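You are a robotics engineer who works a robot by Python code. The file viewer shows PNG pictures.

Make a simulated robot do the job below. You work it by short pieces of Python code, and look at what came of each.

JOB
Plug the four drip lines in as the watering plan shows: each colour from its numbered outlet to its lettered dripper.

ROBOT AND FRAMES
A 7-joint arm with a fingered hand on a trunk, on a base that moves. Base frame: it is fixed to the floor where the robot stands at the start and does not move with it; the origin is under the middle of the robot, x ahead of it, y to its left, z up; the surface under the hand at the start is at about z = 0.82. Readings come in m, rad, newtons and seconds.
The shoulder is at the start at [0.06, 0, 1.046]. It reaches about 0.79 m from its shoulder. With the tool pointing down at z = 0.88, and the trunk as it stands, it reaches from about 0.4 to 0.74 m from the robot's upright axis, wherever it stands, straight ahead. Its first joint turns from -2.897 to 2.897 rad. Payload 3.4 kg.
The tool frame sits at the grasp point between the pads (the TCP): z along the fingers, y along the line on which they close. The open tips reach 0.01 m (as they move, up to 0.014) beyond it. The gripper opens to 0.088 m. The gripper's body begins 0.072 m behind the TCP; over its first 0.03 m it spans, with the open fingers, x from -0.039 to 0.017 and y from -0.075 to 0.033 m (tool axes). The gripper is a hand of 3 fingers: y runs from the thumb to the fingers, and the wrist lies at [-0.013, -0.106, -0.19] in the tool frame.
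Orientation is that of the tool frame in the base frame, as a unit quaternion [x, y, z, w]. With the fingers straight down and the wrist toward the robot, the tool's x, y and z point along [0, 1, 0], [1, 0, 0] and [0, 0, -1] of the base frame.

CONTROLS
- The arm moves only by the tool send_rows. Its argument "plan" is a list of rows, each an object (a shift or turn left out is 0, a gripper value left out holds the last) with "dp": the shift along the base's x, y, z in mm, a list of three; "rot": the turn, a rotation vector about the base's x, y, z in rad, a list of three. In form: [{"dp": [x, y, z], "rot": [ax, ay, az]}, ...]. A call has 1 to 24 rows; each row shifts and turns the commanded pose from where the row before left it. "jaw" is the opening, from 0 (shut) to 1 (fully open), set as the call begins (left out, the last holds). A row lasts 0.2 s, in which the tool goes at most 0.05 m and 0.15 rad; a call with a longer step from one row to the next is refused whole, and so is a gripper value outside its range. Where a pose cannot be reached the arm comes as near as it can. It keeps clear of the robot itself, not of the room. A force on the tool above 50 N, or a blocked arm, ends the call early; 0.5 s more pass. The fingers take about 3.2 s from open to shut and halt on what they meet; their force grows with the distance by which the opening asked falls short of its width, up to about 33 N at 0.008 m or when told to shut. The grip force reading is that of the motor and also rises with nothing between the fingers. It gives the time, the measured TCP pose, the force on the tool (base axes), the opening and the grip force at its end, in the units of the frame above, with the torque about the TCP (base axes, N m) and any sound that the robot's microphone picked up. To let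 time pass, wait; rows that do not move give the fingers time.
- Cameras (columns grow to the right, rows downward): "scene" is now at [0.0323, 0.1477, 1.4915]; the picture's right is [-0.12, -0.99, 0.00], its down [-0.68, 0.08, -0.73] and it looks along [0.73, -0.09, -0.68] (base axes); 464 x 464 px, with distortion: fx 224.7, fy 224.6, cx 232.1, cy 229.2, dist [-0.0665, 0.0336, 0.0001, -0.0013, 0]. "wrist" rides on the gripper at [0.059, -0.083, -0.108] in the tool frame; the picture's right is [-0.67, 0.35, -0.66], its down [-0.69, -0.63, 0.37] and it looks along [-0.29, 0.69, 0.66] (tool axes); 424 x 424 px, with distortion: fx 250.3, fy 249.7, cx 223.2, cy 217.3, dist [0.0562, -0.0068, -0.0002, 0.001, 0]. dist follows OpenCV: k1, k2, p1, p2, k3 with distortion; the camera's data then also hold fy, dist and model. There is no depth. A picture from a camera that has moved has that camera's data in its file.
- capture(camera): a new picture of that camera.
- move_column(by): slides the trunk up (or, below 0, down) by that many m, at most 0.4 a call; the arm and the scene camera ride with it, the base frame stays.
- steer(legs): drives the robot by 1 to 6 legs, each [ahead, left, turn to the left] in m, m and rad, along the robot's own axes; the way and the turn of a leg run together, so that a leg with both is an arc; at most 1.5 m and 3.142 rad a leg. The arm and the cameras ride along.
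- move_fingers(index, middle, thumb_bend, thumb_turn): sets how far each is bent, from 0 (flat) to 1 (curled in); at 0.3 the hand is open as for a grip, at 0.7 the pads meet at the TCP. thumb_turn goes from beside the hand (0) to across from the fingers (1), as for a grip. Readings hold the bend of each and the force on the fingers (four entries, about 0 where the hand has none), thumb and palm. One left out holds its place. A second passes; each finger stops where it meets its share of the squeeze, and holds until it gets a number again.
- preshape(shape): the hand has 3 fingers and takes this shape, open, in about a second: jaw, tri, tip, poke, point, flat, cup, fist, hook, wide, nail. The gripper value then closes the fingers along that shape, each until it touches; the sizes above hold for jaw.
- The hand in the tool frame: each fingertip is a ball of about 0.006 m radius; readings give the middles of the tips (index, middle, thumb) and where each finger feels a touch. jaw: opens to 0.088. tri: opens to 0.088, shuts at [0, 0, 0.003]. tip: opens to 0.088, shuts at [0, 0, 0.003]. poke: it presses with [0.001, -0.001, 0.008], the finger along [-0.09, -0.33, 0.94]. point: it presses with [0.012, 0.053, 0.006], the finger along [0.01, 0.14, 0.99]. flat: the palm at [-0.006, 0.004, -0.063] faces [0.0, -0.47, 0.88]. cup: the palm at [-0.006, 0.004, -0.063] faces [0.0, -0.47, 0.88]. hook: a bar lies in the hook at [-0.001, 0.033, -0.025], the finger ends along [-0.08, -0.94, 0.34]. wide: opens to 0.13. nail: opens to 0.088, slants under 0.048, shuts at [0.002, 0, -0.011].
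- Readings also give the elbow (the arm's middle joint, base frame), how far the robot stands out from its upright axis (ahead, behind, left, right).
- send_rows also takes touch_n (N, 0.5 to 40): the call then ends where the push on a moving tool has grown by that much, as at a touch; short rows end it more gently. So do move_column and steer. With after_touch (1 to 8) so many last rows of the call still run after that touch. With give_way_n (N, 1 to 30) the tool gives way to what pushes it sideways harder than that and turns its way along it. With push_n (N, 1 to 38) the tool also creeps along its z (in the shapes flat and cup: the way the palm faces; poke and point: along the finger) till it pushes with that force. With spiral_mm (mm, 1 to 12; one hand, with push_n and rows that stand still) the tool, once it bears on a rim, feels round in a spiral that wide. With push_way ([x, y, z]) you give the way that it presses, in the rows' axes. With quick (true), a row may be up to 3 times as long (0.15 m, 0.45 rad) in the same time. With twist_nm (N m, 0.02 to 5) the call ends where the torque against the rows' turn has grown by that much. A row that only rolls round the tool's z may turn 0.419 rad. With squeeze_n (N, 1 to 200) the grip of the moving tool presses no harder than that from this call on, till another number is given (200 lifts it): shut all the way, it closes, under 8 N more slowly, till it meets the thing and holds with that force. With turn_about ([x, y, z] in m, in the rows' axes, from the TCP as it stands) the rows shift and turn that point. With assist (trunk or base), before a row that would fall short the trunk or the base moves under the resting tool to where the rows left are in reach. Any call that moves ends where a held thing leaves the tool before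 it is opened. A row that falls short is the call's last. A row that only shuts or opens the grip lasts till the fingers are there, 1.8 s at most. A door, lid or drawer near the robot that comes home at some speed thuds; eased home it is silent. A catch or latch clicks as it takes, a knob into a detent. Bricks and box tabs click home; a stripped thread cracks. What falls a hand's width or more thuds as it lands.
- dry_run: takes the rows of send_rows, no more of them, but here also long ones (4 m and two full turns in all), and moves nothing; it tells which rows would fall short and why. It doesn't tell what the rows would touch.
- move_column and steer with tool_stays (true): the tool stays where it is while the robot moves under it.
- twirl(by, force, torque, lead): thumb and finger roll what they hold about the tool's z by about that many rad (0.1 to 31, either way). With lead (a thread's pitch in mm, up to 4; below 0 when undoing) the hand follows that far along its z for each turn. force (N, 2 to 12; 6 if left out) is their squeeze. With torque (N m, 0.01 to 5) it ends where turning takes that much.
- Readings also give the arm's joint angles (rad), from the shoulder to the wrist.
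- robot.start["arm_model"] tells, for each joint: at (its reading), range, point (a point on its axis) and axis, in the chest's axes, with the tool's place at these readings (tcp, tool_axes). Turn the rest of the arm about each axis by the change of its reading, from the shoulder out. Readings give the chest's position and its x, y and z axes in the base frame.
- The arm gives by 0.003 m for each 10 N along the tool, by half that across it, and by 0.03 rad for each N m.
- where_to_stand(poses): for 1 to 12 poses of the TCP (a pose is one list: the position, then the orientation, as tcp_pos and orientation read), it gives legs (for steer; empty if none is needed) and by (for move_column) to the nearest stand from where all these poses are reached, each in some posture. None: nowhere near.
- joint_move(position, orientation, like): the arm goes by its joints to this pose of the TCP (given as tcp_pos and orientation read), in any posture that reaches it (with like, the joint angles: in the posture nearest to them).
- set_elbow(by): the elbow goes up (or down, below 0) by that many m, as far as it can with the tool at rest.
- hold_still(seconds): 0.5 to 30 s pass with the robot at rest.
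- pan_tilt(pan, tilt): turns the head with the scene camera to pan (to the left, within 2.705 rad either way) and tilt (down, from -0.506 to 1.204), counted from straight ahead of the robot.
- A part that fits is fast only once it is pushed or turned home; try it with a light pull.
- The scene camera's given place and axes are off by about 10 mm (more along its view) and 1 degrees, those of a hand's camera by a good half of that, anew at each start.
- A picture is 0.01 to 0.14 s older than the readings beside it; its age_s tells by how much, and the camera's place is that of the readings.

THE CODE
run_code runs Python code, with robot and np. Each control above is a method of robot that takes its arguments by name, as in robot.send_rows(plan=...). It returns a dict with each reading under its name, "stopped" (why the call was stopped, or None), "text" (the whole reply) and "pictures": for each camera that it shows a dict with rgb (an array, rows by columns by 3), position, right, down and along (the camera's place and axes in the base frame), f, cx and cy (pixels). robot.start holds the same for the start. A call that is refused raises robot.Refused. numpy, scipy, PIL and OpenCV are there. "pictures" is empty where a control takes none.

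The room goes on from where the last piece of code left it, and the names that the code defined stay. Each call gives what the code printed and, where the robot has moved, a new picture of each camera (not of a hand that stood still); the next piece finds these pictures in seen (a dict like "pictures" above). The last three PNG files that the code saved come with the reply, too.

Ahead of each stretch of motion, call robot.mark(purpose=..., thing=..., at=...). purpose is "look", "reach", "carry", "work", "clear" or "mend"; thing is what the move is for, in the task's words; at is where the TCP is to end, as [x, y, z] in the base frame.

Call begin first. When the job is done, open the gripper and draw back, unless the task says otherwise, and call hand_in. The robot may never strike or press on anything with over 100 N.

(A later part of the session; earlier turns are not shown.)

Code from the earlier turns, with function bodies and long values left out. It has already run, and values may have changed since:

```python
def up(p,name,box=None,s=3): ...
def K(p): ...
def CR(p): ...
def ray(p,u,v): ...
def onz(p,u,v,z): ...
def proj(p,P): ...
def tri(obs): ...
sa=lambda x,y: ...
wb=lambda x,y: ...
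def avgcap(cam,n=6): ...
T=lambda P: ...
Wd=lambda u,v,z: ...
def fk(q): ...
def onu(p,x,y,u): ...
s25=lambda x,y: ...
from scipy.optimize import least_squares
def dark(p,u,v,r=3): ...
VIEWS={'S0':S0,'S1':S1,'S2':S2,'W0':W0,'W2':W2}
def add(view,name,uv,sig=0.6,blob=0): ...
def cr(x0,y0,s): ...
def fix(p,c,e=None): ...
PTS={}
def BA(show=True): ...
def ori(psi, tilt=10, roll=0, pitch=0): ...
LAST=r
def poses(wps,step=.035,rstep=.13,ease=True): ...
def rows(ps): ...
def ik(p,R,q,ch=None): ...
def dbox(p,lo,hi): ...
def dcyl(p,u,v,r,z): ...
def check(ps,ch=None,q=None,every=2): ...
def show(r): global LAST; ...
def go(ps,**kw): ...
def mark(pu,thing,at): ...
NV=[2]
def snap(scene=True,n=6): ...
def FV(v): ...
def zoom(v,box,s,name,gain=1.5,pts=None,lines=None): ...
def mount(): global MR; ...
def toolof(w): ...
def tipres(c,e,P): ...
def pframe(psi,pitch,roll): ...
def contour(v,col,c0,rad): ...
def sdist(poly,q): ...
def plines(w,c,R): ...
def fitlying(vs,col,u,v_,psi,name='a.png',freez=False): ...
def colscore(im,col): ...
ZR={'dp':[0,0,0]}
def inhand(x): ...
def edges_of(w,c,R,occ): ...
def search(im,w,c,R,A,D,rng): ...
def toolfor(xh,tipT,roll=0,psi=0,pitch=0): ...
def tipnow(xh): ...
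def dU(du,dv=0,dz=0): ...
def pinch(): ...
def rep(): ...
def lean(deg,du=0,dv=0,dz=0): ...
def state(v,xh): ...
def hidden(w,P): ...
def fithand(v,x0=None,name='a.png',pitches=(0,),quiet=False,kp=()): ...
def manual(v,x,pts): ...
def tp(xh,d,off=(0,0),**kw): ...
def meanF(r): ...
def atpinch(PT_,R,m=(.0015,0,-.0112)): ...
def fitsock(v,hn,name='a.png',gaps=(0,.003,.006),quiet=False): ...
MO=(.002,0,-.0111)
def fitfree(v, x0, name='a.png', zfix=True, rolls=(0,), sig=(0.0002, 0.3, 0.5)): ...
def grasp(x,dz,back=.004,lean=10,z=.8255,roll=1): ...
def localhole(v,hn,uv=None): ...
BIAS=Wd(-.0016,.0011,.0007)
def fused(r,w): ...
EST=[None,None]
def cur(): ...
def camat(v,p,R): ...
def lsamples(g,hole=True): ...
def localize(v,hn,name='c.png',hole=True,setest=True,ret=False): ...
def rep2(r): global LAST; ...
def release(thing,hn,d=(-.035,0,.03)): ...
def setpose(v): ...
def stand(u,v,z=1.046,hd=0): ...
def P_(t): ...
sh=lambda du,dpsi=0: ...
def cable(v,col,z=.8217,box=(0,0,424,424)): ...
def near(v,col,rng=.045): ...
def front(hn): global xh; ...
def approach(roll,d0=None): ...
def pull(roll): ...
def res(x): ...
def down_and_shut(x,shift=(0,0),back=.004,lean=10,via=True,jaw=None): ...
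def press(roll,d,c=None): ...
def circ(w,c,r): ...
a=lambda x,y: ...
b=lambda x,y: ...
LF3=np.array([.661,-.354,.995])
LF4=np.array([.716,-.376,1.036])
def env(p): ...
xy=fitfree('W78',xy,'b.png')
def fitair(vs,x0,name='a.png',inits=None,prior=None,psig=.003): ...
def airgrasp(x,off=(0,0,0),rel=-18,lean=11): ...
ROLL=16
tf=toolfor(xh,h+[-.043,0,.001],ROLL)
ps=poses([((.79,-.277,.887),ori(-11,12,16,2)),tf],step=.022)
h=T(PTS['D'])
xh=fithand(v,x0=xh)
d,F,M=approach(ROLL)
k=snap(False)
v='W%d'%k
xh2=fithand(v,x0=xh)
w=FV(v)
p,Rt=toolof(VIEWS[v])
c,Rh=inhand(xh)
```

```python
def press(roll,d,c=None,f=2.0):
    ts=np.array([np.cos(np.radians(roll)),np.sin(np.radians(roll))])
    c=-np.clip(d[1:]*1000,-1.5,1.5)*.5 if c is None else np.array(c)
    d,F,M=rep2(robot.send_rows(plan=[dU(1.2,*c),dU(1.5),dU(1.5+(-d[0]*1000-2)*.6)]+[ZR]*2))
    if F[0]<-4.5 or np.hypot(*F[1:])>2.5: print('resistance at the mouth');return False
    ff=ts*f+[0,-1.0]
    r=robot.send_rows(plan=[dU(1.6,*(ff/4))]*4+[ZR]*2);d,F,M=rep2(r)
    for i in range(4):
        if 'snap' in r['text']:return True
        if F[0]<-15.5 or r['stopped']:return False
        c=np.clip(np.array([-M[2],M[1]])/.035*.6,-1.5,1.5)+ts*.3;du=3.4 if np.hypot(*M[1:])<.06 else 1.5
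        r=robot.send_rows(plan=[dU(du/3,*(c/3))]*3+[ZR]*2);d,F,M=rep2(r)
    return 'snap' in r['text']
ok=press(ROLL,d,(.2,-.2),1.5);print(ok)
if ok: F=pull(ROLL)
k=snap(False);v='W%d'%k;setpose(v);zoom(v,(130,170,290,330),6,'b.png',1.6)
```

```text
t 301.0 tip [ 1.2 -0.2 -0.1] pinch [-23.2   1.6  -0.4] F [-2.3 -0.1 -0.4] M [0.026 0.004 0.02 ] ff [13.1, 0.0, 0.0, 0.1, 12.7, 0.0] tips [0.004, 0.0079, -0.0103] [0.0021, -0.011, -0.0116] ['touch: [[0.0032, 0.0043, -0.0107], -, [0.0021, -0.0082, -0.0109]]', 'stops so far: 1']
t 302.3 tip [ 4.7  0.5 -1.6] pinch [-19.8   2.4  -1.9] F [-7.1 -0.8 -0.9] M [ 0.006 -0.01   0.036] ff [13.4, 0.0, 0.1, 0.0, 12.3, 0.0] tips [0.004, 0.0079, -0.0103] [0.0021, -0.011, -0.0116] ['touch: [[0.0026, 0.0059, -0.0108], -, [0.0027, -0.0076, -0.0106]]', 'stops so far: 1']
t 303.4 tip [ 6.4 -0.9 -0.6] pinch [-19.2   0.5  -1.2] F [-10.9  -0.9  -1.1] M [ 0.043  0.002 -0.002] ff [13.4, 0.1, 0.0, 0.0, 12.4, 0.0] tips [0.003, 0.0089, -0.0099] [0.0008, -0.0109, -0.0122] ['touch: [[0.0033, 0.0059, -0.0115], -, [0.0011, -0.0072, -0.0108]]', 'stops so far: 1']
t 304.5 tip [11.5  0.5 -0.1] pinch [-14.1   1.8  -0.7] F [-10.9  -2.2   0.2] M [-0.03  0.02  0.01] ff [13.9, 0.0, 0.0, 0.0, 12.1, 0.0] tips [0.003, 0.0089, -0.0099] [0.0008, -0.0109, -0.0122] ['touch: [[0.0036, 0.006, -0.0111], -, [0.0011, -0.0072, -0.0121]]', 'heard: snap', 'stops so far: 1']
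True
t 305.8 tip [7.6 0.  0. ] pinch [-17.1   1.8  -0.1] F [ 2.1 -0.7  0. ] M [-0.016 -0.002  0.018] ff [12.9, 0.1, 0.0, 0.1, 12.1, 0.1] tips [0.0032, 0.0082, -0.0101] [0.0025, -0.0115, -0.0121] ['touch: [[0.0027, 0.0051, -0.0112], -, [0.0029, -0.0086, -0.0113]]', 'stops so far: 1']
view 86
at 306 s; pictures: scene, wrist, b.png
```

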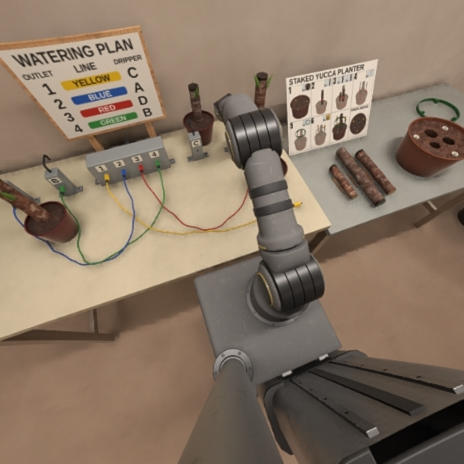

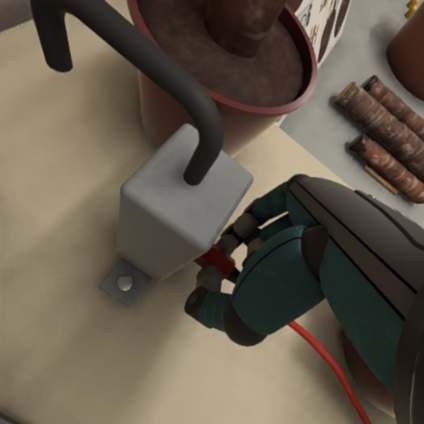

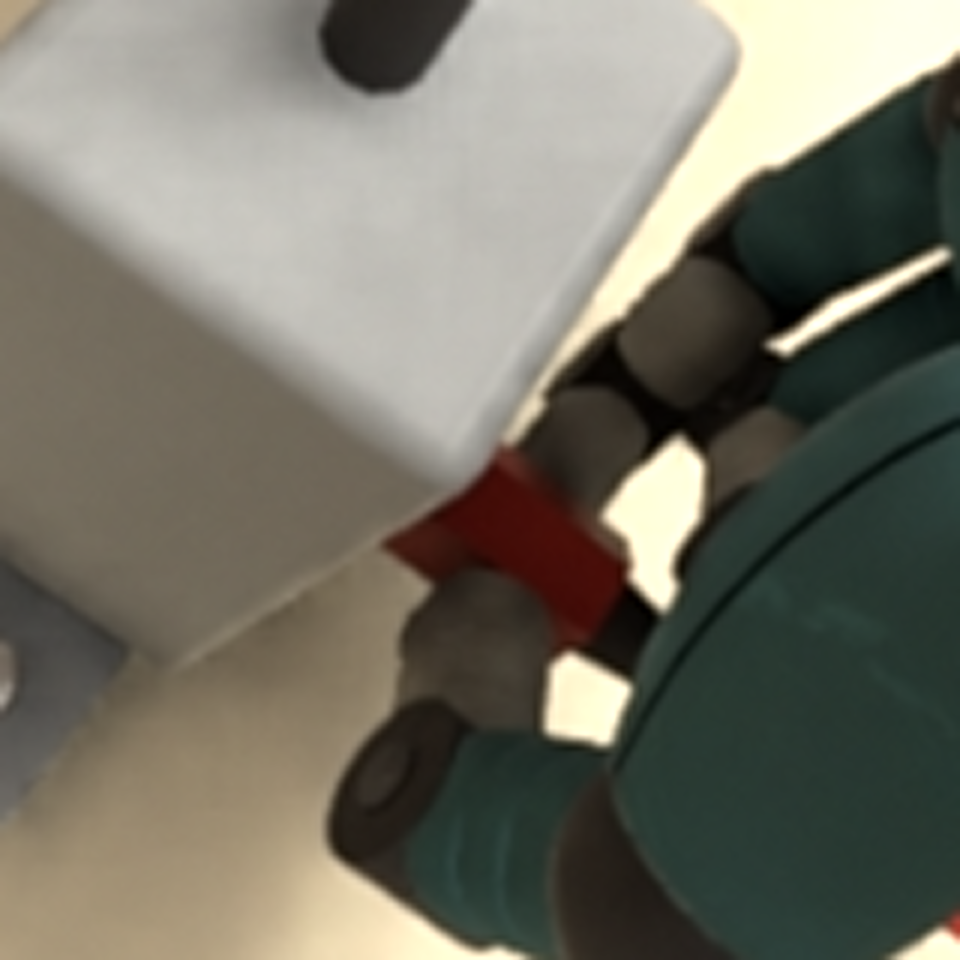

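```python
p,R=cur();up_=-T(R[:,2]);d=np.array([-.085,.06,.06])
check(poses([(tuple(T(p)+up_*.018+[-.004,0,0]),R),(tuple(T(p)+d),R)],step=.02),every=2)
x=release('red line plug in dripper D','D',d)
k=NV[0];zoom('S%d'%k,(60,70,380,290),3.8,'b.png',1.2);zoom('W%d'%k,(0,0,424,424),2.2,'a.png',1.3);
```

```text
0 [ 0.853 -0.318  0.865] [-0.01  0.82 -0.17  1.3  -0.31  0.82  1.75] err 0.000 clr 0.010 ('fing', 'D')
2 [ 0.829 -0.314  0.894] [-0.03  0.68 -0.19  1.44 -0.32  0.82  1.76] err 0.000 clr 0.033 ('fing', 'D')
4 [ 0.802 -0.292  0.911] [-0.1   0.55 -0.2   1.6  -0.35  0.82  1.82] err 0.000 clr 0.049 ('fing', 'pot1')
6 [ 0.777 -0.262  0.917] [-0.18  0.45 -0.21  1.73 -0.39  0.82  1.91] err 0.000 clr 0.045 ('fing', 'pot1')
7 [ 0.771 -0.255  0.917] [-0.2   0.43 -0.21  1.75 -0.4   0.82  1.94] err 0.000 clr 0.046 ('fing', 'pot1')
t 307.2 stop None | T [ 0.8548 -0.315   0.8565] x [ 0.9749 -0.0443  0.2182] z [ 0.222   0.2704 -0.9368] F [-0.3 -0.2 -0.7] w 0.0246 g 0.4 [0.0, 0.1, 0.0, 0.0, 0.0, 0.0]
  q [-0.014, 0.845, -0.175, 1.286, -0.309, 0.812, 1.763] chest [ 0.2411 -0.2169  1.0465] elbow [ 0.5212 -0.2194  1.1933] tips [[0.0019, 0.0178, -0.011], [-0.007, -0.0038, -0.0405], [0.0015, -0.019, -0.011]]
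  > joints allow a turn about the tool's z of: [0.698, -1.396]
  > stops so far: 1
t 309.3 stop None | T [ 0.7685 -0.253   0.918 ] x [ 0.9744 -0.0446  0.2204] z [ 0.2241  0.2705 -0.9363] F [0.4 0.9 0.4] w 0.0245 g 0.1 [0.1, 0.1, 0.0, 0.0, 0.0, 0.1]
  q [-0.18, 0.419, -0.176, 1.763, -0.426, 0.822, 1.957] chest [ 0.2427 -0.2166  1.0455] elbow [ 0.4392 -0.1957  1.2695] tips [[0.0019, 0.0178, -0.011], [-0.0074, -0.0024, -0.0397], [0.0015, -0.019, -0.011]]
  > joints allow a turn about the tool's z of: [1.92, -6.283]
  > stops so far: 1
view 87
W87 D corr mm [ 0.7  0.8 -0.3] rot [0.0001 0.0001 0.0006] rms px 0.24 sd [0.29 0.34 0.49]
W87 D gap,dv,dz mm [-0.3  0.1 -0.3] yaw pitch roll [ 0.5  4.  -6.3] score 1091
at 309 s; pictures: scene, wrist, c.png, b.png, a.png
```

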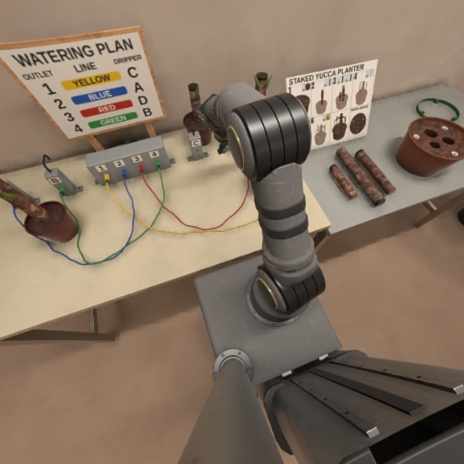

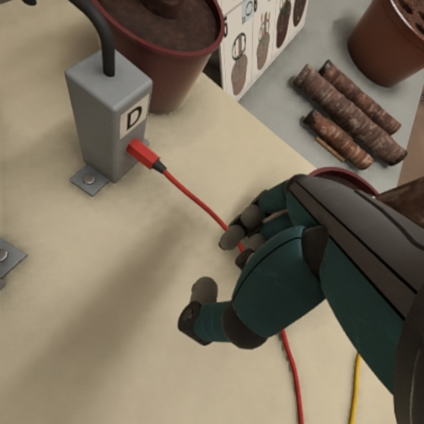

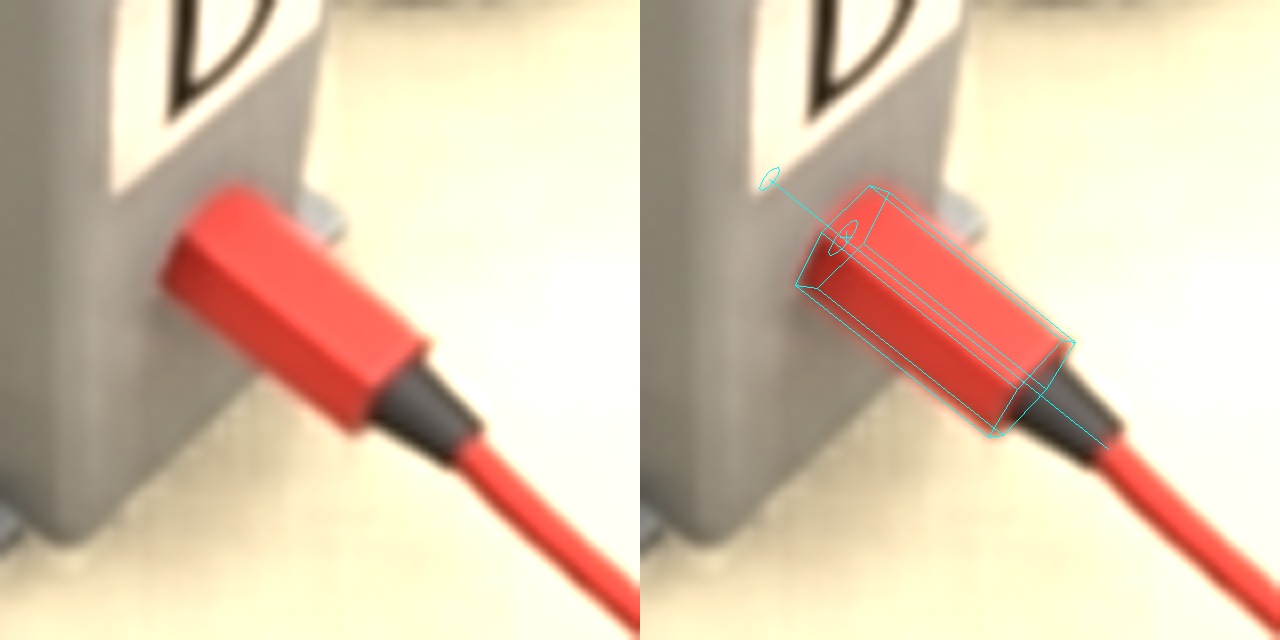

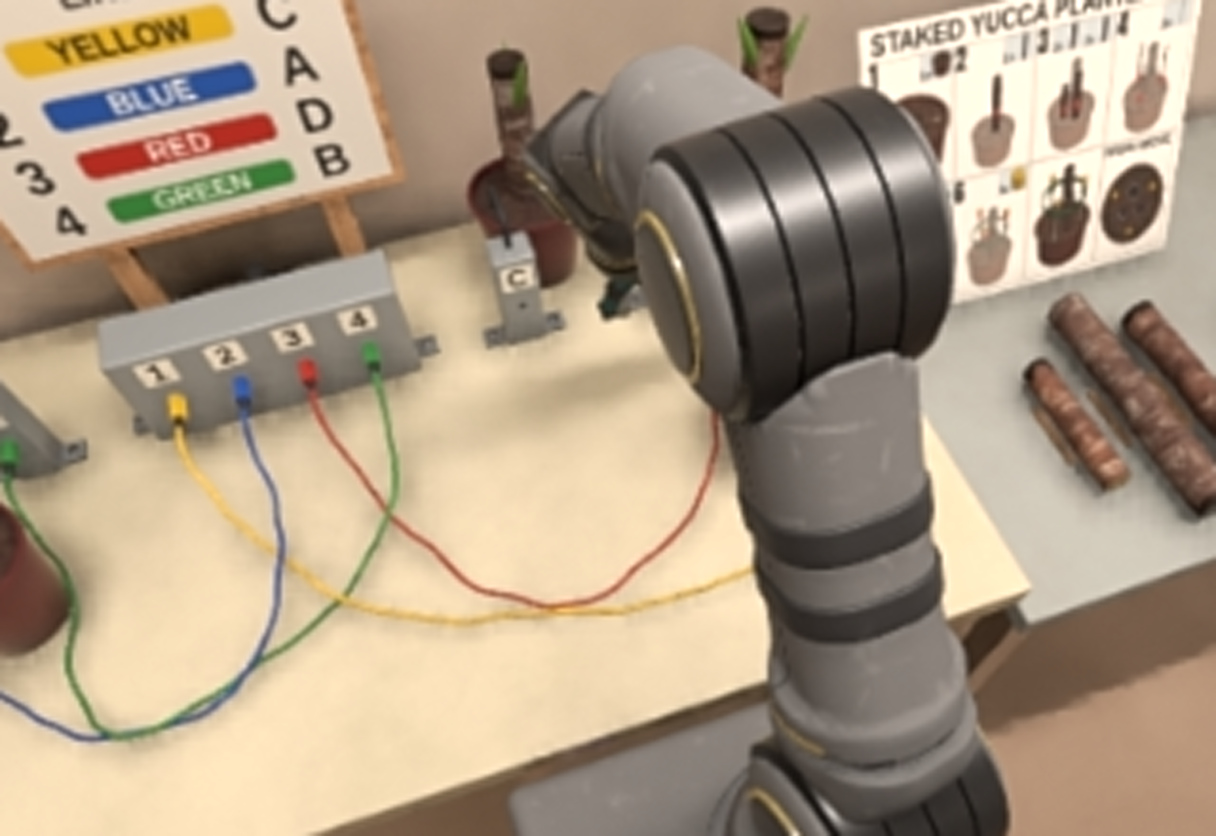

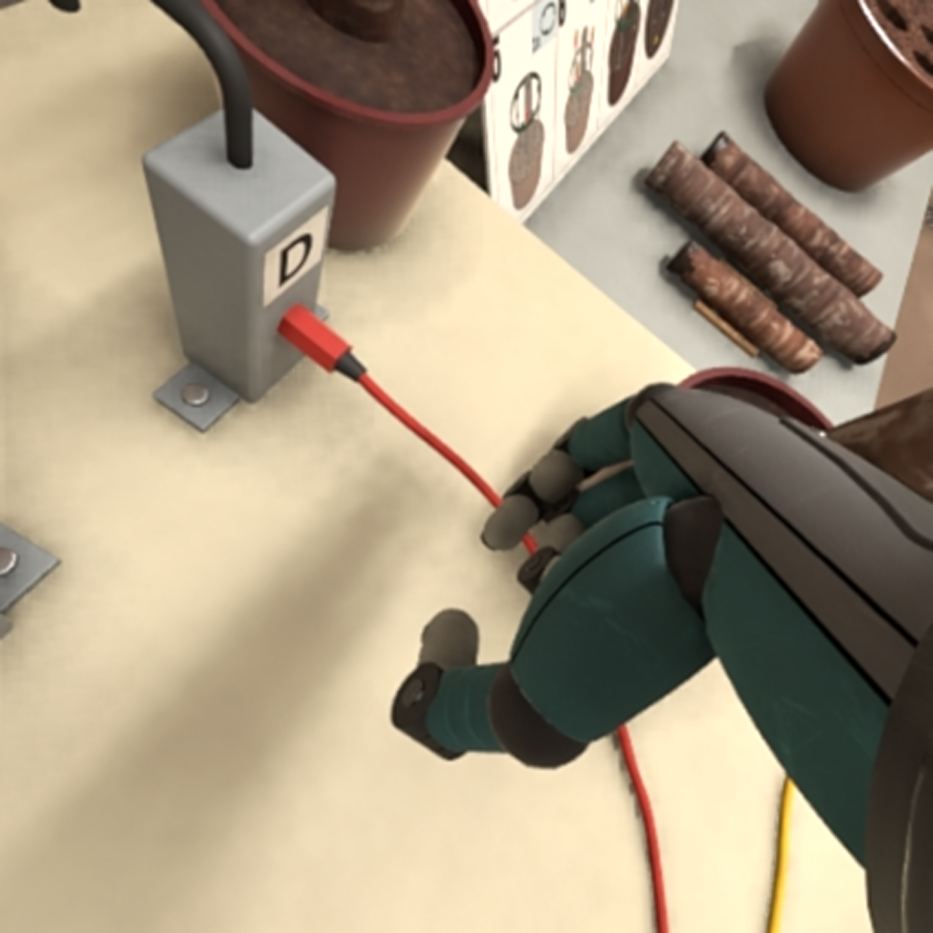

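```python
w82=FV('W82');s78=FV('S78')
zoom('S78',(240,115,300,200),12,'a.png',1.3)
for nm,p1,p2 in [('leaf3',(866/2.2-.5,285/2.2-.5),b(447,303)),('top',(781/2.2-.5,162/2.2-.5),b(468,210))]:
    P,e=tri([(w82,*p1),p2]);print(nm,T(P),e,np.linalg.norm(P-w82['position']))
print(T(onz(w82,600/2.2,372/2.2,.90)))
rim=np.array([T(onz(w82,x/2.2-.5,y/2.2-.5,.91))[:2] for x,y in [(458,360),(475,305),(540,272),(600,285),(690,380),(480,432),(515,465)]])
s=least_squares(lambda x:np.hypot(*(rim-x[:2]).T)-x[2],[.68,-.36,.06]);print(s.x,s.fun.round(4))
def dseg(p,a,b):
    a,b=np.array(a),np.array(b);t=np.clip((p-a)@(b-a)/((b-a)@(b-a)),0,1);return np.linalg.norm(p-a-t*(b-a))
def envR(p):
    d={'cane':dcyl(p,.681,-.365,.018,1.015),'leaf3':dseg(p,(.668,-.358,.955),LF3)-.004,'leaf4':dseg(p,(.695,-.37,.98),LF4)-.005}
    d['pot']=min(dcyl(p,.678,-.362,.05,.91),dseg(np.array([np.hypot(p[0]-.678,p[1]+.362),p[2]]),(.044,.82),(.062,.91)))
    k=min(d,key=d.get);return d[k],k
def check2(ps,q=None,quiet=False):
    q=LAST['joint angles'] if q is None else q;out=[]
    for i,(p,R) in enumerate(ps):
        q,e,pts=ik(p,R,q,None);wr=pts[5];el=pts[3];fd=(el-wr)/np.linalg.norm(el-wr);ad=(p-wr)/np.linalg.norm(p-wr)
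        sph=[('cam',p+R@[.059,-.083,-.108],.018),('cam',p+R@[.063,-.093,-.118],.018),('brk',p+R@[.03,-.085,-.13],.016),('palm',p+R@[-.008,-.025,-.085],.033),('body',p+R@[-.025,-.06,-.095],.02),('body',p+R@[.003,-.06,-.095],.02),('wr',wr,.04),('fing',p+R@[0,.02,-.035],.018),('thumb',p+R@[0,-.035,-.035],.014)]
        sph+=[('fl',wr+ad*k,.031) for k in(.03,.05,.07,.09)]+[('fore',wr+fd*k,.031 if k<.06 else .043) for k in np.arange(.03,.25,.02)]
        m=sorted((envR(T(c))[0]-rad,n,envR(T(c))[1]) for n,c,rad in sph);out.append(m[0])
        if not quiet:print(i,T(p).round(3),q.round(2),'err %.3f'%e,'clr %.3f'%m[0][0],m[0][1:])
    return q,out
qy=[.3,.7,-.4,1.7,0,1.2,2.5]
for le in(10,0,-5,-10,-15):
    print(le,[(ro,'%.3f %s %s'%check2([P_(grasp(xy,0,lean=le,roll=ro))],qy,True)[1][0]) for ro in(1,4,8)])
for u_,v_,ps_ in[(.52,-.425,-100),(.505,-.422,-104),(.49,-.418,-108),(.51,-.44,-102)]:
    print(u_,v_,ps_,'%.3f %s %s'%check2([P_(grasp([u_,v_,0,ps_],0,lean=12,roll=2))],qy,True)[1][0])
```

```text
leaf3 [ 0.6476 -0.3363  1.0111] [0.0001, 0.0001] 0.19547165133641184
top [ 0.6788 -0.3623  1.0173] [0.0, 0.0] 0.19429244298535975
[ 0.6669 -0.3758  0.9   ]
[ 0.6803 -0.3606  0.0592] [-0.0003 -0.0007  0.0004  0.0003 -0.0003  0.0012 -0.0006]
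10 [(1, '-0.037 wr cane'), (4, '-0.029 wr cane'), (8, '-0.017 wr cane')]
0 [(1, '-0.015 body pot'), (4, '-0.010 body pot'), (8, '-0.004 body pot')]
-5 [(1, '-0.010 body pot'), (4, '-0.006 body pot'), (8, '0.001 body pot')]
-10 [(1, '-0.005 body pot'), (4, '-0.001 body pot'), (8, '0.005 body pot')]
-15 [(1, '0.000 body pot'), (4, '0.004 body pot'), (8, '0.010 body pot')]
0.52 -0.425 -100 -0.000 wr cane
0.505 -0.422 -104 0.013 wr cane
0.49 -0.418 -108 0.027 wr cane
0.51 -0.44 -102 0.016 wr cane
at 309 s; pictures: a.png
```

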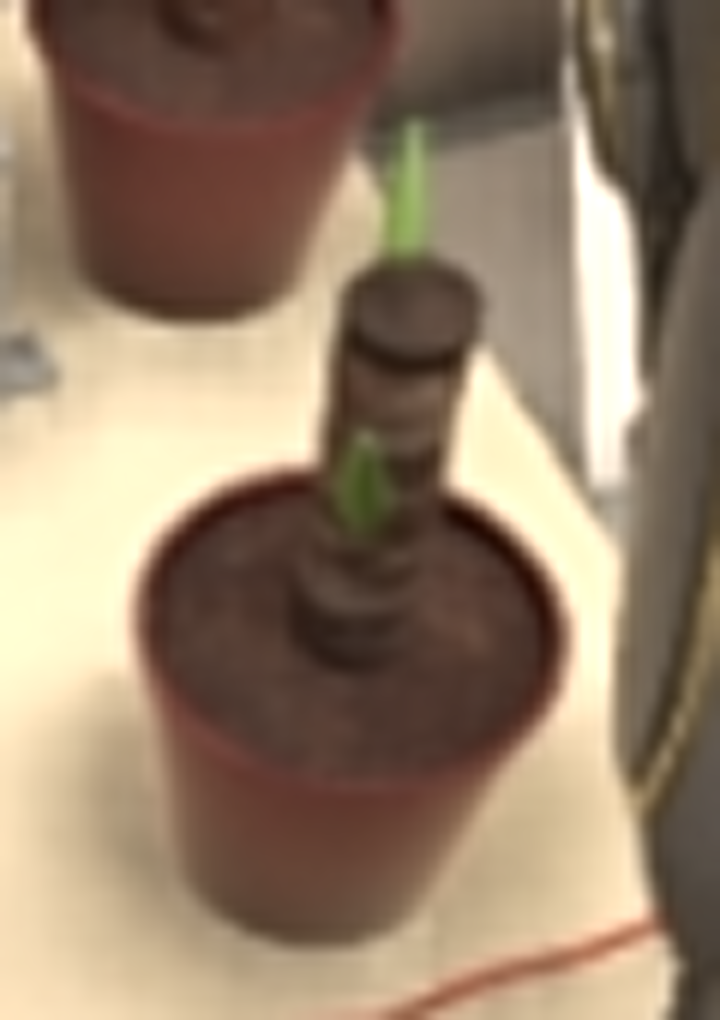

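```python
LF3=np.array([.648,-.336,1.011])
def envR(p):
    d={'cane':dcyl(p,.680,-.363,.018,1.018),'leaf3':dseg(p,(.668,-.353,.955),LF3)-.004,'leaf4':dseg(p,(.695,-.37,.98),LF4)-.005}
    d['pot']=min(dcyl(p,.68,-.361,.044,.91),dseg(np.array([np.hypot(p[0]-.68,p[1]+.361),p[2]]),(.044,.82),(.061,.91)))
    k=min(d,key=d.get);return d[k],k
def check2(ps,q=None,quiet=False):
    q=LAST['joint angles'] if q is None else q;out=[]
    for i,(p,R) in enumerate(ps):
        q,e,pts=ik(p,R,q,None);wr=pts[5];el=pts[3];fd=(el-wr)/np.linalg.norm(el-wr);ad=(p-wr)/np.linalg.norm(p-wr)
        sph=[('cam',p+R@[.059,-.083,-.108],.018),('cam',p+R@[.063,-.093,-.118],.018),('brk',p+R@[.03,-.085,-.13],.016),('palm',p+R@[-.008,-.025,-.085],.033),('wr',wr,.04),('fing',p+R@[0,.02,-.035],.018),('thumb',p+R@[0,-.035,-.035],.014)]
        sph+=[('fl',wr+ad*k,.033) for k in(.03,.05,.07,.09,.105,.12)]+[('fore',wr+fd*k,.031 if k<.06 else .043) for k in np.arange(.03,.25,.02)]
        m=sorted((envR(T(c))[0]-rad,n,envR(T(c))[1]) for n,c,rad in sph);out.append(m[0])
        if not quiet:print(i,T(p).round(3),q.round(2),'err %.3f'%e,'clr %.3f'%m[0][0],m[0][1:])
    return q,out
for le in(-15,-20,-25,-30):
    print(le,[(ro,'%.3f %s %s'%check2([P_(grasp(xy,0,lean=le,roll=ro))],qy,True)[1][0]) for ro in(1,3,5)])
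LE=-24;RO=3
t=grasp(xy,.03,back=-.006,lean=LE,roll=RO+2)
ps=poses([((.65,-.215,.94),ori(-30,10,20)),((.555,-.29,.945),ori(-62,3,24)),((.545,-.41,.92),ori(-84,-14,18)),t],step=.036)
q,_=check2(ps);print(robot.dry_run(plan=rows(ps))['text'])
def slide(x0,n=10):
    out=[]
    for f in np.linspace(0,1,n+1)[1:]:
        g=f*f*(3-2*f);g2=np.clip((f-.12)/.88,0,1);g2=g2*g2*(3-2*g2)
        out.append(P_(grasp([x0[0]+(.492-x0[0])*g,x0[1]+.008*g*g,0,x0[3]-17*g],0,lean=LE+(13-LE)*g2,roll=RO)))
    return out
q,_=check2(slide(xy),q)
```

```text
-15 [(1, '0.007 fl pot'), (3, '0.009 fl pot'), (5, '0.011 fl pot')]
-20 [(1, '0.013 fl pot'), (3, '0.015 fl pot'), (5, '0.017 fl pot')]
-25 [(1, '0.019 fl pot'), (3, '0.020 fl pot'), (5, '0.022 fl pot')]
-30 [(1, '0.025 fl pot'), (3, '0.026 fl pot'), (5, '0.028 fl pot')]
0 [ 0.757 -0.244  0.92 ] [-0.21  0.38 -0.18  1.81 -0.43  0.85  2.03] err 0.000 clr 0.045 ('fing', 'pot')
1 [ 0.728 -0.229  0.927] [-0.27  0.3  -0.19  1.89 -0.42  0.92  2.18] err 0.000 clr 0.048 ('fing', 'pot')
2 [ 0.699 -0.22   0.933] [-0.32  0.22 -0.19  1.97 -0.4   0.98  2.32] err 0.000 clr 0.055 ('fing', 'pot')
3 [ 0.672 -0.216  0.938] [-0.34  0.15 -0.19  2.04 -0.38  1.03  2.44] err 0.000 clr 0.064 ('fing', 'pot')
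4 [ 0.646 -0.215  0.94 ] [-0.35  0.08 -0.19  2.11 -0.34  1.07  2.55] err 0.000 clr 0.074 ('fing', 'pot')
5 [ 0.619 -0.223  0.942] [-0.34 -0.   -0.21  2.19 -0.31  1.09  2.62] err 0.000 clr 0.083 ('fing', 'pot')
6 [ 0.591 -0.24   0.944] [-0.31 -0.1  -0.24  2.28 -0.29  1.11  2.66] err 0.000 clr 0.088 ('cam', 'leaf3')
7 [ 0.569 -0.263  0.945] [-0.26 -0.17 -0.29  2.34 -0.28  1.13  2.68] err 0.000 clr 0.069 ('cam', 'leaf3')
8 [ 0.556 -0.287  0.945] [-0.21 -0.19 -0.35  2.35 -0.26  1.14  2.67] err 0.000 clr 0.060 ('cam', 'leaf3')
9 [ 0.551 -0.319  0.943] [-0.15 -0.13 -0.45  2.29 -0.2   1.18  2.55] err 0.000 clr 0.058 ('cam', 'leaf3')
10 [ 0.548 -0.353  0.938] [-0.09 -0.02 -0.55  2.2  -0.14  1.2   2.41] err 0.000 clr 0.055 ('fl', 'leaf3')
11 [ 0.546 -0.386  0.931] [-0.02  0.13 -0.62  2.09 -0.05  1.24  2.27] err 0.000 clr 0.066 ('fl', 'leaf3')
12 [ 0.545 -0.411  0.919] [ 0.07  0.31 -0.66  1.97  0.07  1.32  2.16] err 0.000 clr 0.068 ('thumb', 'pot')
13 [ 0.549 -0.42   0.896] [ 0.14  0.5  -0.64  1.84  0.15  1.4   2.1 ] err 0.000 clr 0.054 ('thumb', 'pot')
14 [ 0.557 -0.425  0.863] [ 0.21  0.7  -0.6   1.7   0.22  1.47  2.09] err 0.000 clr 0.042 ('fl', 'pot')
15 [ 0.562 -0.426  0.846] [ 0.24  0.79 -0.57  1.63  0.25  1.51  2.1 ] err 0.000 clr 0.032 ('fl', 'pot')
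every row is in reach
fingertips at the last pose, as now bent (base frame): [[0.591, -0.36, 0.854], [0.609, -0.362, 0.886], [0.627, -0.356, 0.857]]
0 [ 0.56  -0.416  0.816] [ 0.23  0.87 -0.55  1.63  0.27  1.47  2.13] err 0.000 clr 0.021 ('fl', 'pot')
1 [ 0.555 -0.416  0.816] [ 0.23  0.85 -0.56  1.66  0.28  1.45  2.14] err 0.000 clr 0.024 ('fl', 'pot')
2 [ 0.547 -0.416  0.816] [ 0.2   0.82 -0.58  1.72  0.28  1.4   2.19] err 0.000 clr 0.028 ('fl', 'pot')
3 [ 0.538 -0.416  0.815] [ 0.15  0.78 -0.62  1.8   0.27  1.33  2.27] err 0.000 clr 0.031 ('fl', 'pot')
4 [ 0.528 -0.417  0.815] [ 0.08  0.75 -0.66  1.88  0.25  1.26  2.37] err 0.000 clr 0.032 ('fl', 'pot')
5 [ 0.518 -0.416  0.815] [ 0.    0.72 -0.7   1.95  0.23  1.19  2.49] err 0.000 clr 0.034 ('fl', 'pot')
6 [ 0.509 -0.416  0.814] [-0.07  0.71 -0.74  2.01  0.21  1.14  2.6 ] err 0.000 clr 0.033 ('wr', 'cane')
7 [ 0.501 -0.416  0.814] [-0.14  0.71 -0.78  2.05  0.19  1.1   2.71] err 0.000 clr 0.028 ('wr', 'cane')
8 [ 0.496 -0.415  0.814] [-0.18  0.72 -0.8   2.08  0.18  1.09  2.78] err 0.000 clr 0.026 ('wr', 'cane')
9 [ 0.494 -0.415  0.814] [-0.2   0.72 -0.81  2.09  0.18  1.08  2.8 ] err 0.000 clr 0.025 ('wr', 'cane')
at 309 s; pictures: scene, wrist
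```

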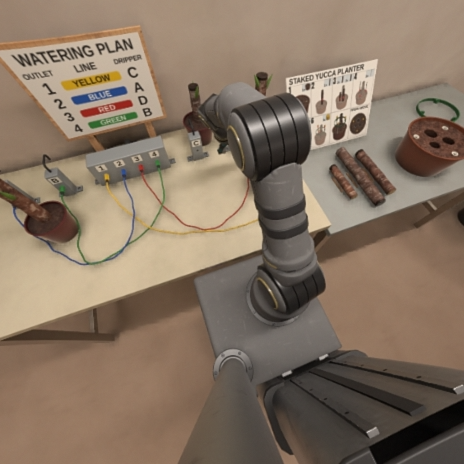

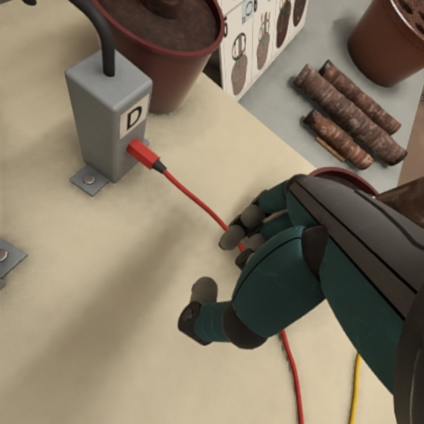

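```python
mark('reach','yellow line, free plug',grasp(xy,0,lean=LE,roll=RO)[0])
r=go(ps,jaw=.24)
k=snap();v='W%d'%k;setpose(v)
x=fitlying([v],'yellow',xy[0],xy[1],xy[3],'b.png');x=fitfree(v,x,'a.png');zoom('S%d'%k,(200,100,400,280),5,'b.png',1.2);zoom(v,(0,0,424,424),2.2,'c.png',1.3);print(xy)
```

```text
t 313.2 stop None | T [ 0.5589 -0.4246  0.8457] x [ 0.0223 -0.9121 -0.4093] z [ 0.0887  0.4096 -0.908 ] F [-0.1 -0.5 -0.7] w 0.0213 g 0.1 [0.0, 0.0, 0.0, 0.1, 0.1, 0.0]
  q [0.272, 0.777, -0.531, 1.632, 0.222, 1.503, 2.108] chest [ 0.2426 -0.2171  1.0456] elbow [ 0.493  -0.287   1.2123] tips [[0.0022, 0.0168, -0.01], [-0.0068, -0.0029, -0.0391], [0.002, -0.017, -0.0123]]
  > joints allow a turn about the tool's z of: [1.222, -1.745]
  > stops so far: 1
view 88
['W88'] [  0.5614  -0.4247   0.8261 -92.9393] inl 0.55
W88 [  0.561   -0.4247   0.8261 -89.9597   0.0091   0.2363] score 1069
[  0.5609  -0.4261   0.8261 -91.047    0.0421   0.3239]
at 313 s; pictures: scene, wrist, a.png, b.png, c.png
```

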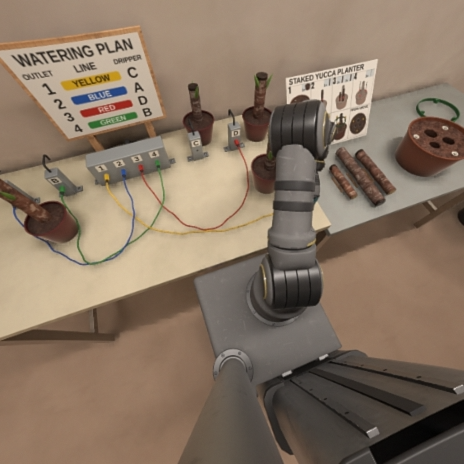

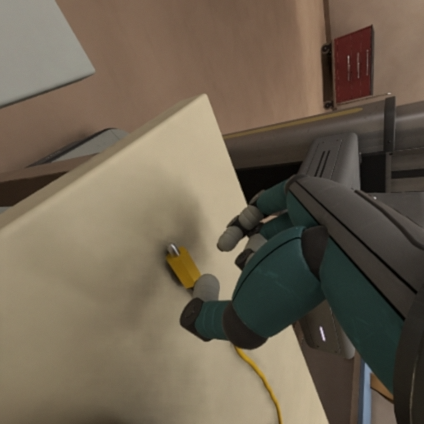

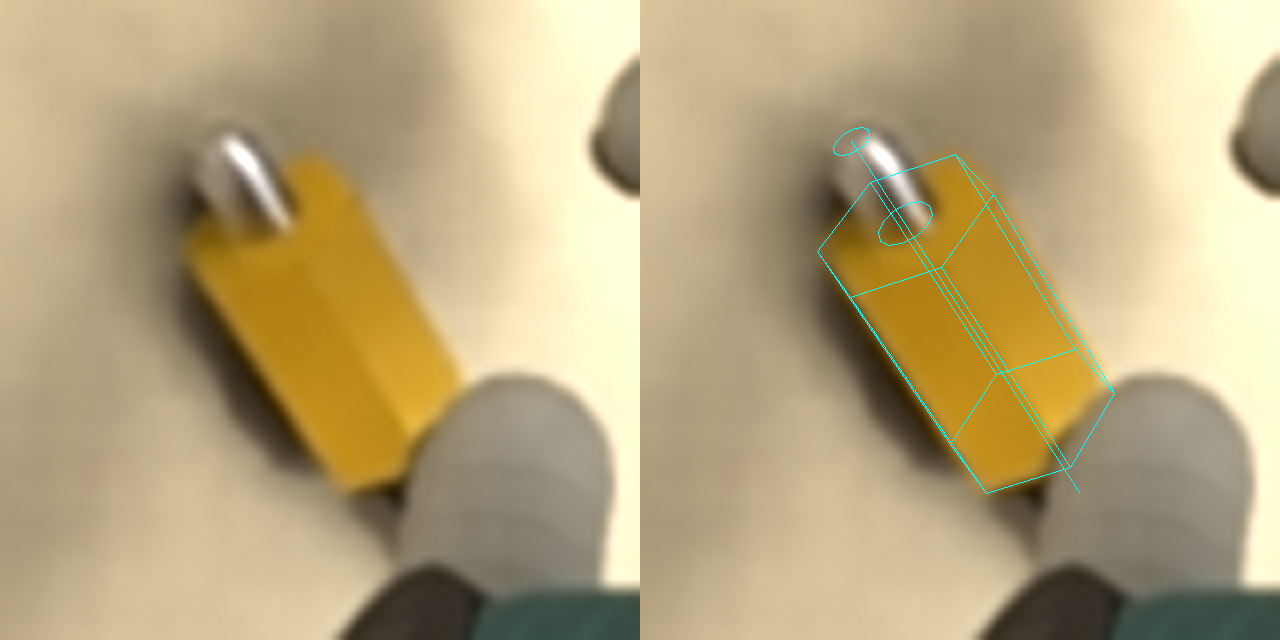

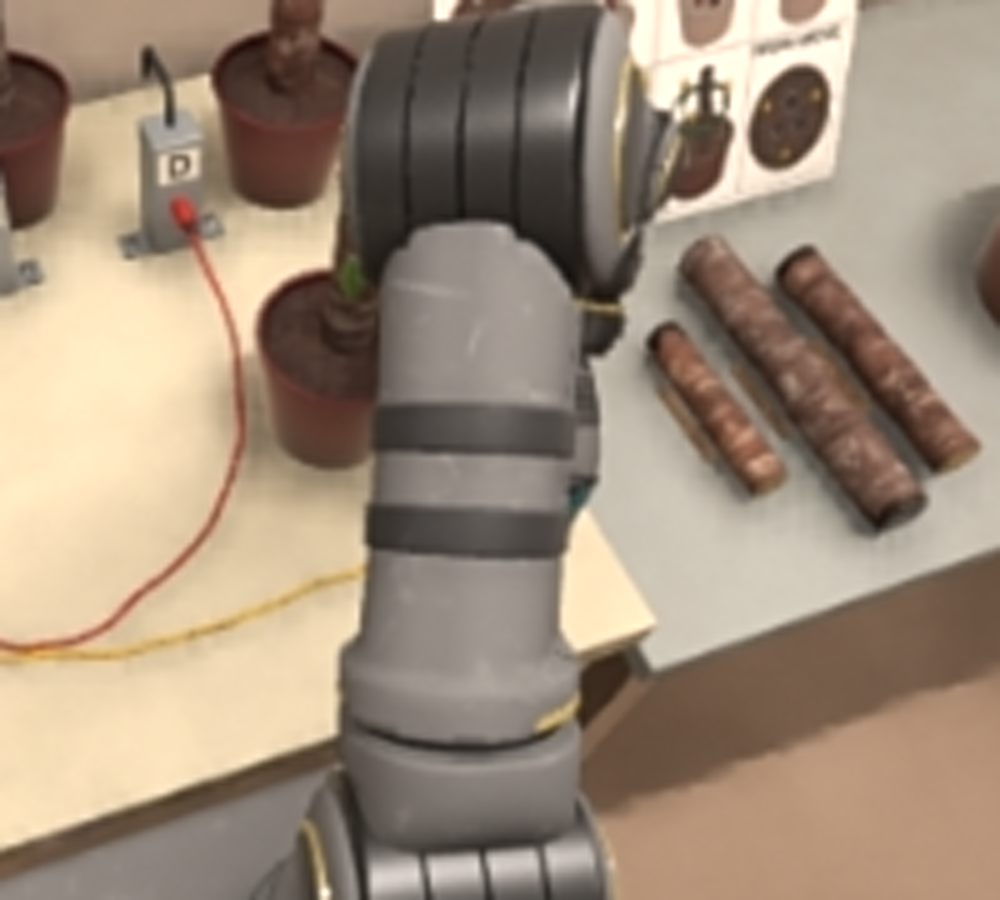

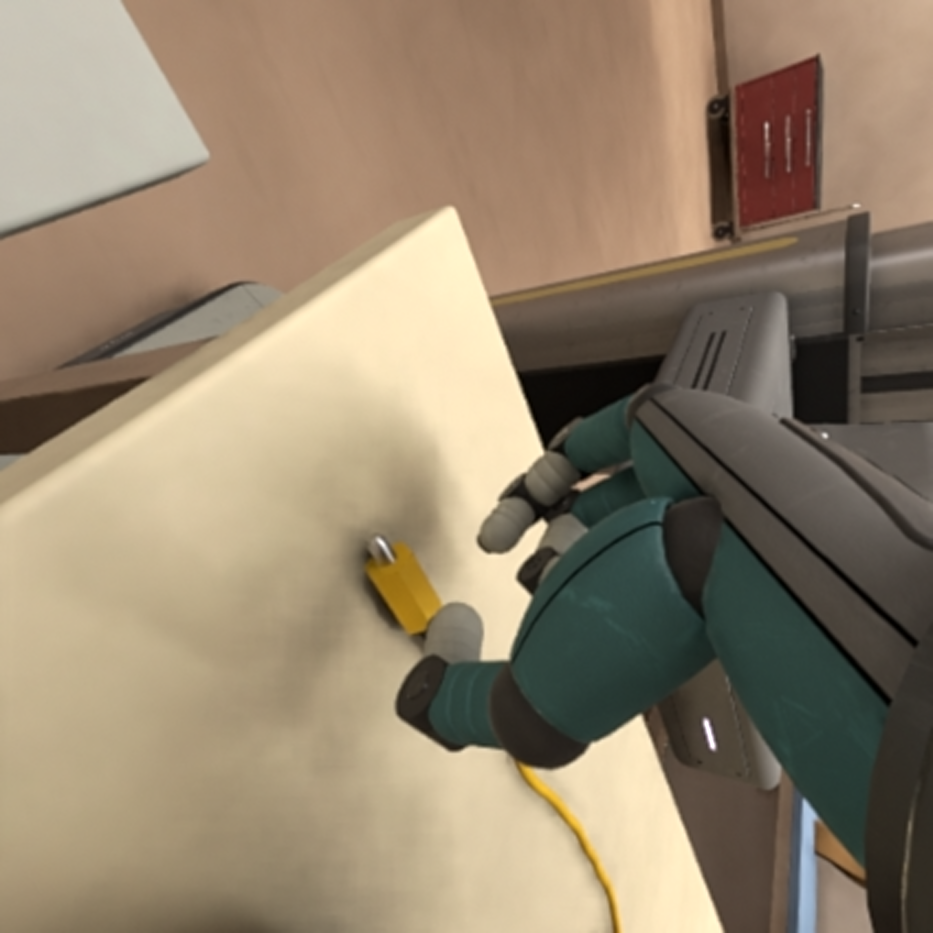

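```python
xy=np.r_[.561,-.4249,.826,-90.5];RO=1
r=go(poses([grasp(xy,.012,lean=LE),grasp(xy,.0015,lean=LE)],step=.012),touch_n=3)
if not r['stopped'] or T(cur()[0]+pinch())[2]<.828:
    ok=False
    for i in range(3):
        r=robot.send_rows(plan=[ZR]*3,push_n=3,push_way=[0,0,-1])
        if r['finger forces'][0]+r['finger forces'][4]>1.0:ok=True;break
        if meanF(r)[2]>2.2:break
    show(r);P=T(cur()[0]+pinch());print('pinch',P,ok)
    if ok and P[2]<.8285:
        r=show(robot.send_rows(plan=[ZR]*2,push_n=3,push_way=[0,0,-1],jaw=0,squeeze_n=5));print(T(cur()[0]+pinch()))
k=snap(False);v='W%d'%k;setpose(v);xh=fithand(v,pitches=(24,))
```

```text
t 314.9 stop None | T [ 0.5593 -0.4132  0.8188] x [-0.0106 -0.9135 -0.4067] z [ 0.0174  0.4065 -0.9135] F [-0.1  0.5  0.8] w 0.0213 g 0.0 [0.8, 0.0, 0.0, 0.0, 0.0, 0.0]
  q [0.251, 0.874, -0.51, 1.597, 0.232, 1.506, 2.164] chest [ 0.2427 -0.2171  1.0456] elbow [ 0.5094 -0.2854  1.1905] tips [[0.0022, 0.0168, -0.01], [-0.0068, -0.0029, -0.0391], [0.002, -0.017, -0.0123]]
  > touch: [[0.0047, 0.0147, -0.004], -, -]
  > joints allow a turn about the tool's z of: [1.222, -1.92]
  > stops so far: 1
t 315.6 stop None | T [ 0.5582 -0.4126  0.8181] x [-0.0106 -0.9135 -0.4067] z [ 0.0174  0.4065 -0.9135] F [-0.1 -0.1  3. ] w 0.0214 g 0.0 [2.4, 0.0, 0.0, 0.0, 0.0, 0.1]
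  q [0.251, 0.876, -0.51, 1.597, 0.232, 1.504, 2.164] chest [ 0.2425 -0.217   1.0456] elbow [ 0.5111 -0.2855  1.191 ] tips [[0.0015, 0.016, -0.0103], [-0.0068, -0.0029, -0.0391], [0.002, -0.017, -0.0123]]
  > mean force: [-0.14, 0.09, 1.36]
  > touch: [[0.0049, 0.0131, -0.0044], -, -]
  > joints allow a turn about the tool's z of: [1.222, -1.92]
  > stops so far: 1
pinch [ 0.5608 -0.42    0.8275] True
t 317.9 stop None | T [ 0.5583 -0.4127  0.818 ] x [-0.0106 -0.9135 -0.4067] z [ 0.0174  0.4065 -0.9135] F [-0.7  0.1  3.1] w 0.0114 g 2.8 [4.1, 0.0, 0.0, 0.1, 3.0, 0.0]
  q [0.251, 0.876, -0.51, 1.597, 0.234, 1.503, 2.164] chest [ 0.2425 -0.217   1.0456] elbow [ 0.5111 -0.2855  1.191 ] tips [[0.002, 0.011, -0.0108], [-0.0074, -0.0021, -0.0467], [0.0018, -0.0135, -0.0125]]
  > mean force: [-0.33, 0.16, 2.57]
  > touch: [[0.0027, 0.0068, -0.0086], -, [0.002, -0.0092, -0.0109]]
  > joints allow a turn about the tool's z of: [1.222, -1.92]
  > stops so far: 1
[ 0.5616 -0.4204  0.8277]
view 89
W89 inhand [ 0.0064 -0.0013 -0.0131  2.222  24.2398 -4.2743] sd [0.0002 0.0003 0.0004 0.594  0.4062 0.9974] score 1157 mid [ 0.0019 -0.0011 -0.0117] yaw0 0.5
at 318 s; pictures: scene, wrist, a.png
```

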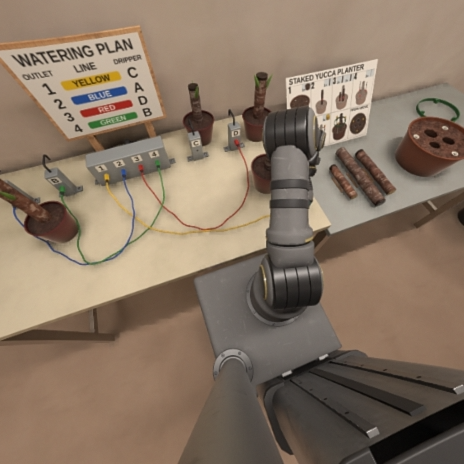

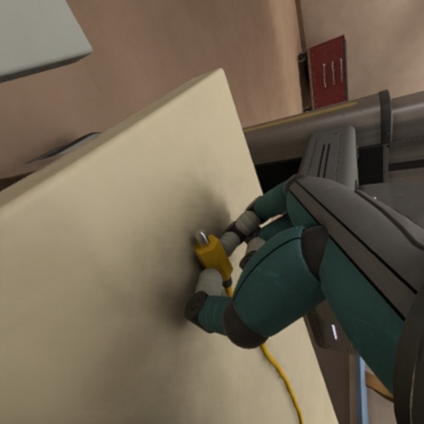

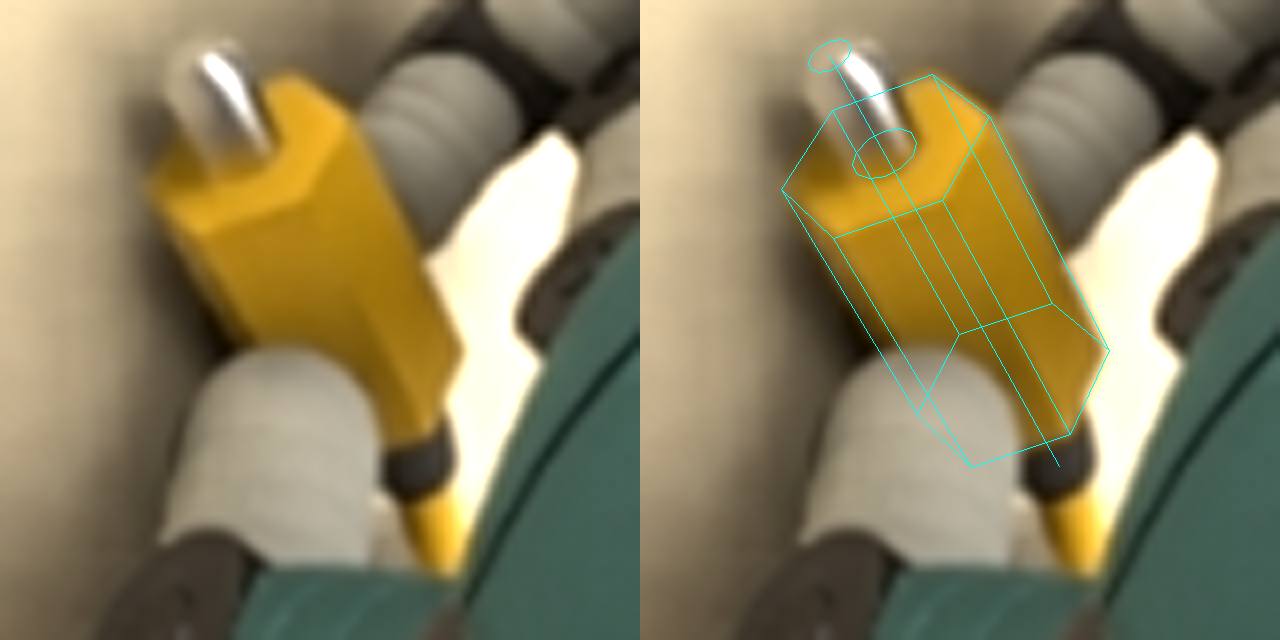

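```python
p,R=cur();P0=T(p+R@np.array(MO));ps=[]
for f in np.linspace(0,1,13)[1:]:
    g=f*f*(3-2*f);g2=np.clip((f-.1)/.9,0,1);g2=g2*g2*(3-2*g2)
    ps.append(P_(atpinch(P0+[-.069*g,.008*g*g,-.001*g2],ori(-90.5-15*g,LE+(13-LE)*g2,1),MO)))
check2(ps[::3]+ps[-1:]);tx=robot.dry_run(plan=rows(ps))['text'];print(tx);assert 'every row' in tx
mark('carry','yellow line plug, out from beside the pot',tuple(T(ps[-1][0])))
r=show(robot.send_rows(plan=rows(ps)+[ZR]*2,push_n=2.5,push_way=[0,0,-1]))
print(T(cur()[0]+pinch()))
k=snap();v='W%d'%k;setpose(v);xh=fithand(v,pitches=(-10,0));zoom('S%d'%k,(200,100,400,280),5,'b.png',1.2);
```

```text
0 [ 0.559 -0.414  0.818] [ 0.25  0.87 -0.51  1.61  0.23  1.5   2.16] err 0.000 clr 0.017 ('fl', 'pot')
1 [ 0.543 -0.414  0.817] [ 0.19  0.8  -0.56  1.73  0.23  1.4   2.25] err 0.000 clr 0.024 ('fl', 'pot')
2 [ 0.518 -0.414  0.816] [ 0.03  0.72 -0.65  1.93  0.18  1.22  2.5 ] err 0.000 clr 0.029 ('fl', 'pot')
3 [ 0.497 -0.413  0.815] [-0.13  0.7  -0.74  2.06  0.12  1.11  2.76] err 0.000 clr 0.022 ('wr', 'cane')
4 [ 0.491 -0.413  0.815] [-0.17  0.71 -0.76  2.09  0.11  1.09  2.82] err 0.000 clr 0.021 ('wr', 'cane')
every row is in reach
fingertips at the last pose, as now bent (base frame): [[0.527, -0.346, 0.824], [0.543, -0.331, 0.858], [0.551, -0.349, 0.826]]
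t 320.9 stop None | T [ 0.4904 -0.4125  0.8153] x [-0.2544 -0.9401  0.227 ] z [-0.0439 -0.2233 -0.9738] F [ 0.8 -0.2  2.8] w 0.0108 g 3.0 [3.4, 0.0, 0.0, 0.1, 3.3, 0.0]
  q [-0.187, 0.714, -0.768, 2.086, 0.12, 1.087, 2.812] chest [ 0.2425 -0.2168  1.0456] elbow [ 0.4915 -0.2035  1.2298] tips [[0.0021, 0.0104, -0.0106], [-0.0068, -0.0034, -0.0445], [0.0029, -0.0131, -0.0125]]
  > mean force: [0.36, -0.02, 1.88]
  > touch: [[0.0009, 0.0083, -0.0088], -, [0.0025, -0.0089, -0.0103]]
  > joints allow a turn about the tool's z of: [1.396, -1.396]
  > stops so far: 1
[ 0.4933 -0.4133  0.8263]
view 90
W90 inhand [  0.006   -0.0008  -0.0119 -11.1894 -20.522  -15.7321] sd [0.0002 0.0003 0.0003 1.0065 1.0042 0.6747] score 1318 mid [ 0.0025 -0.0012 -0.0116] yaw0 -1.9
at 321 s; pictures: scene, wrist, a.png, b.png
```

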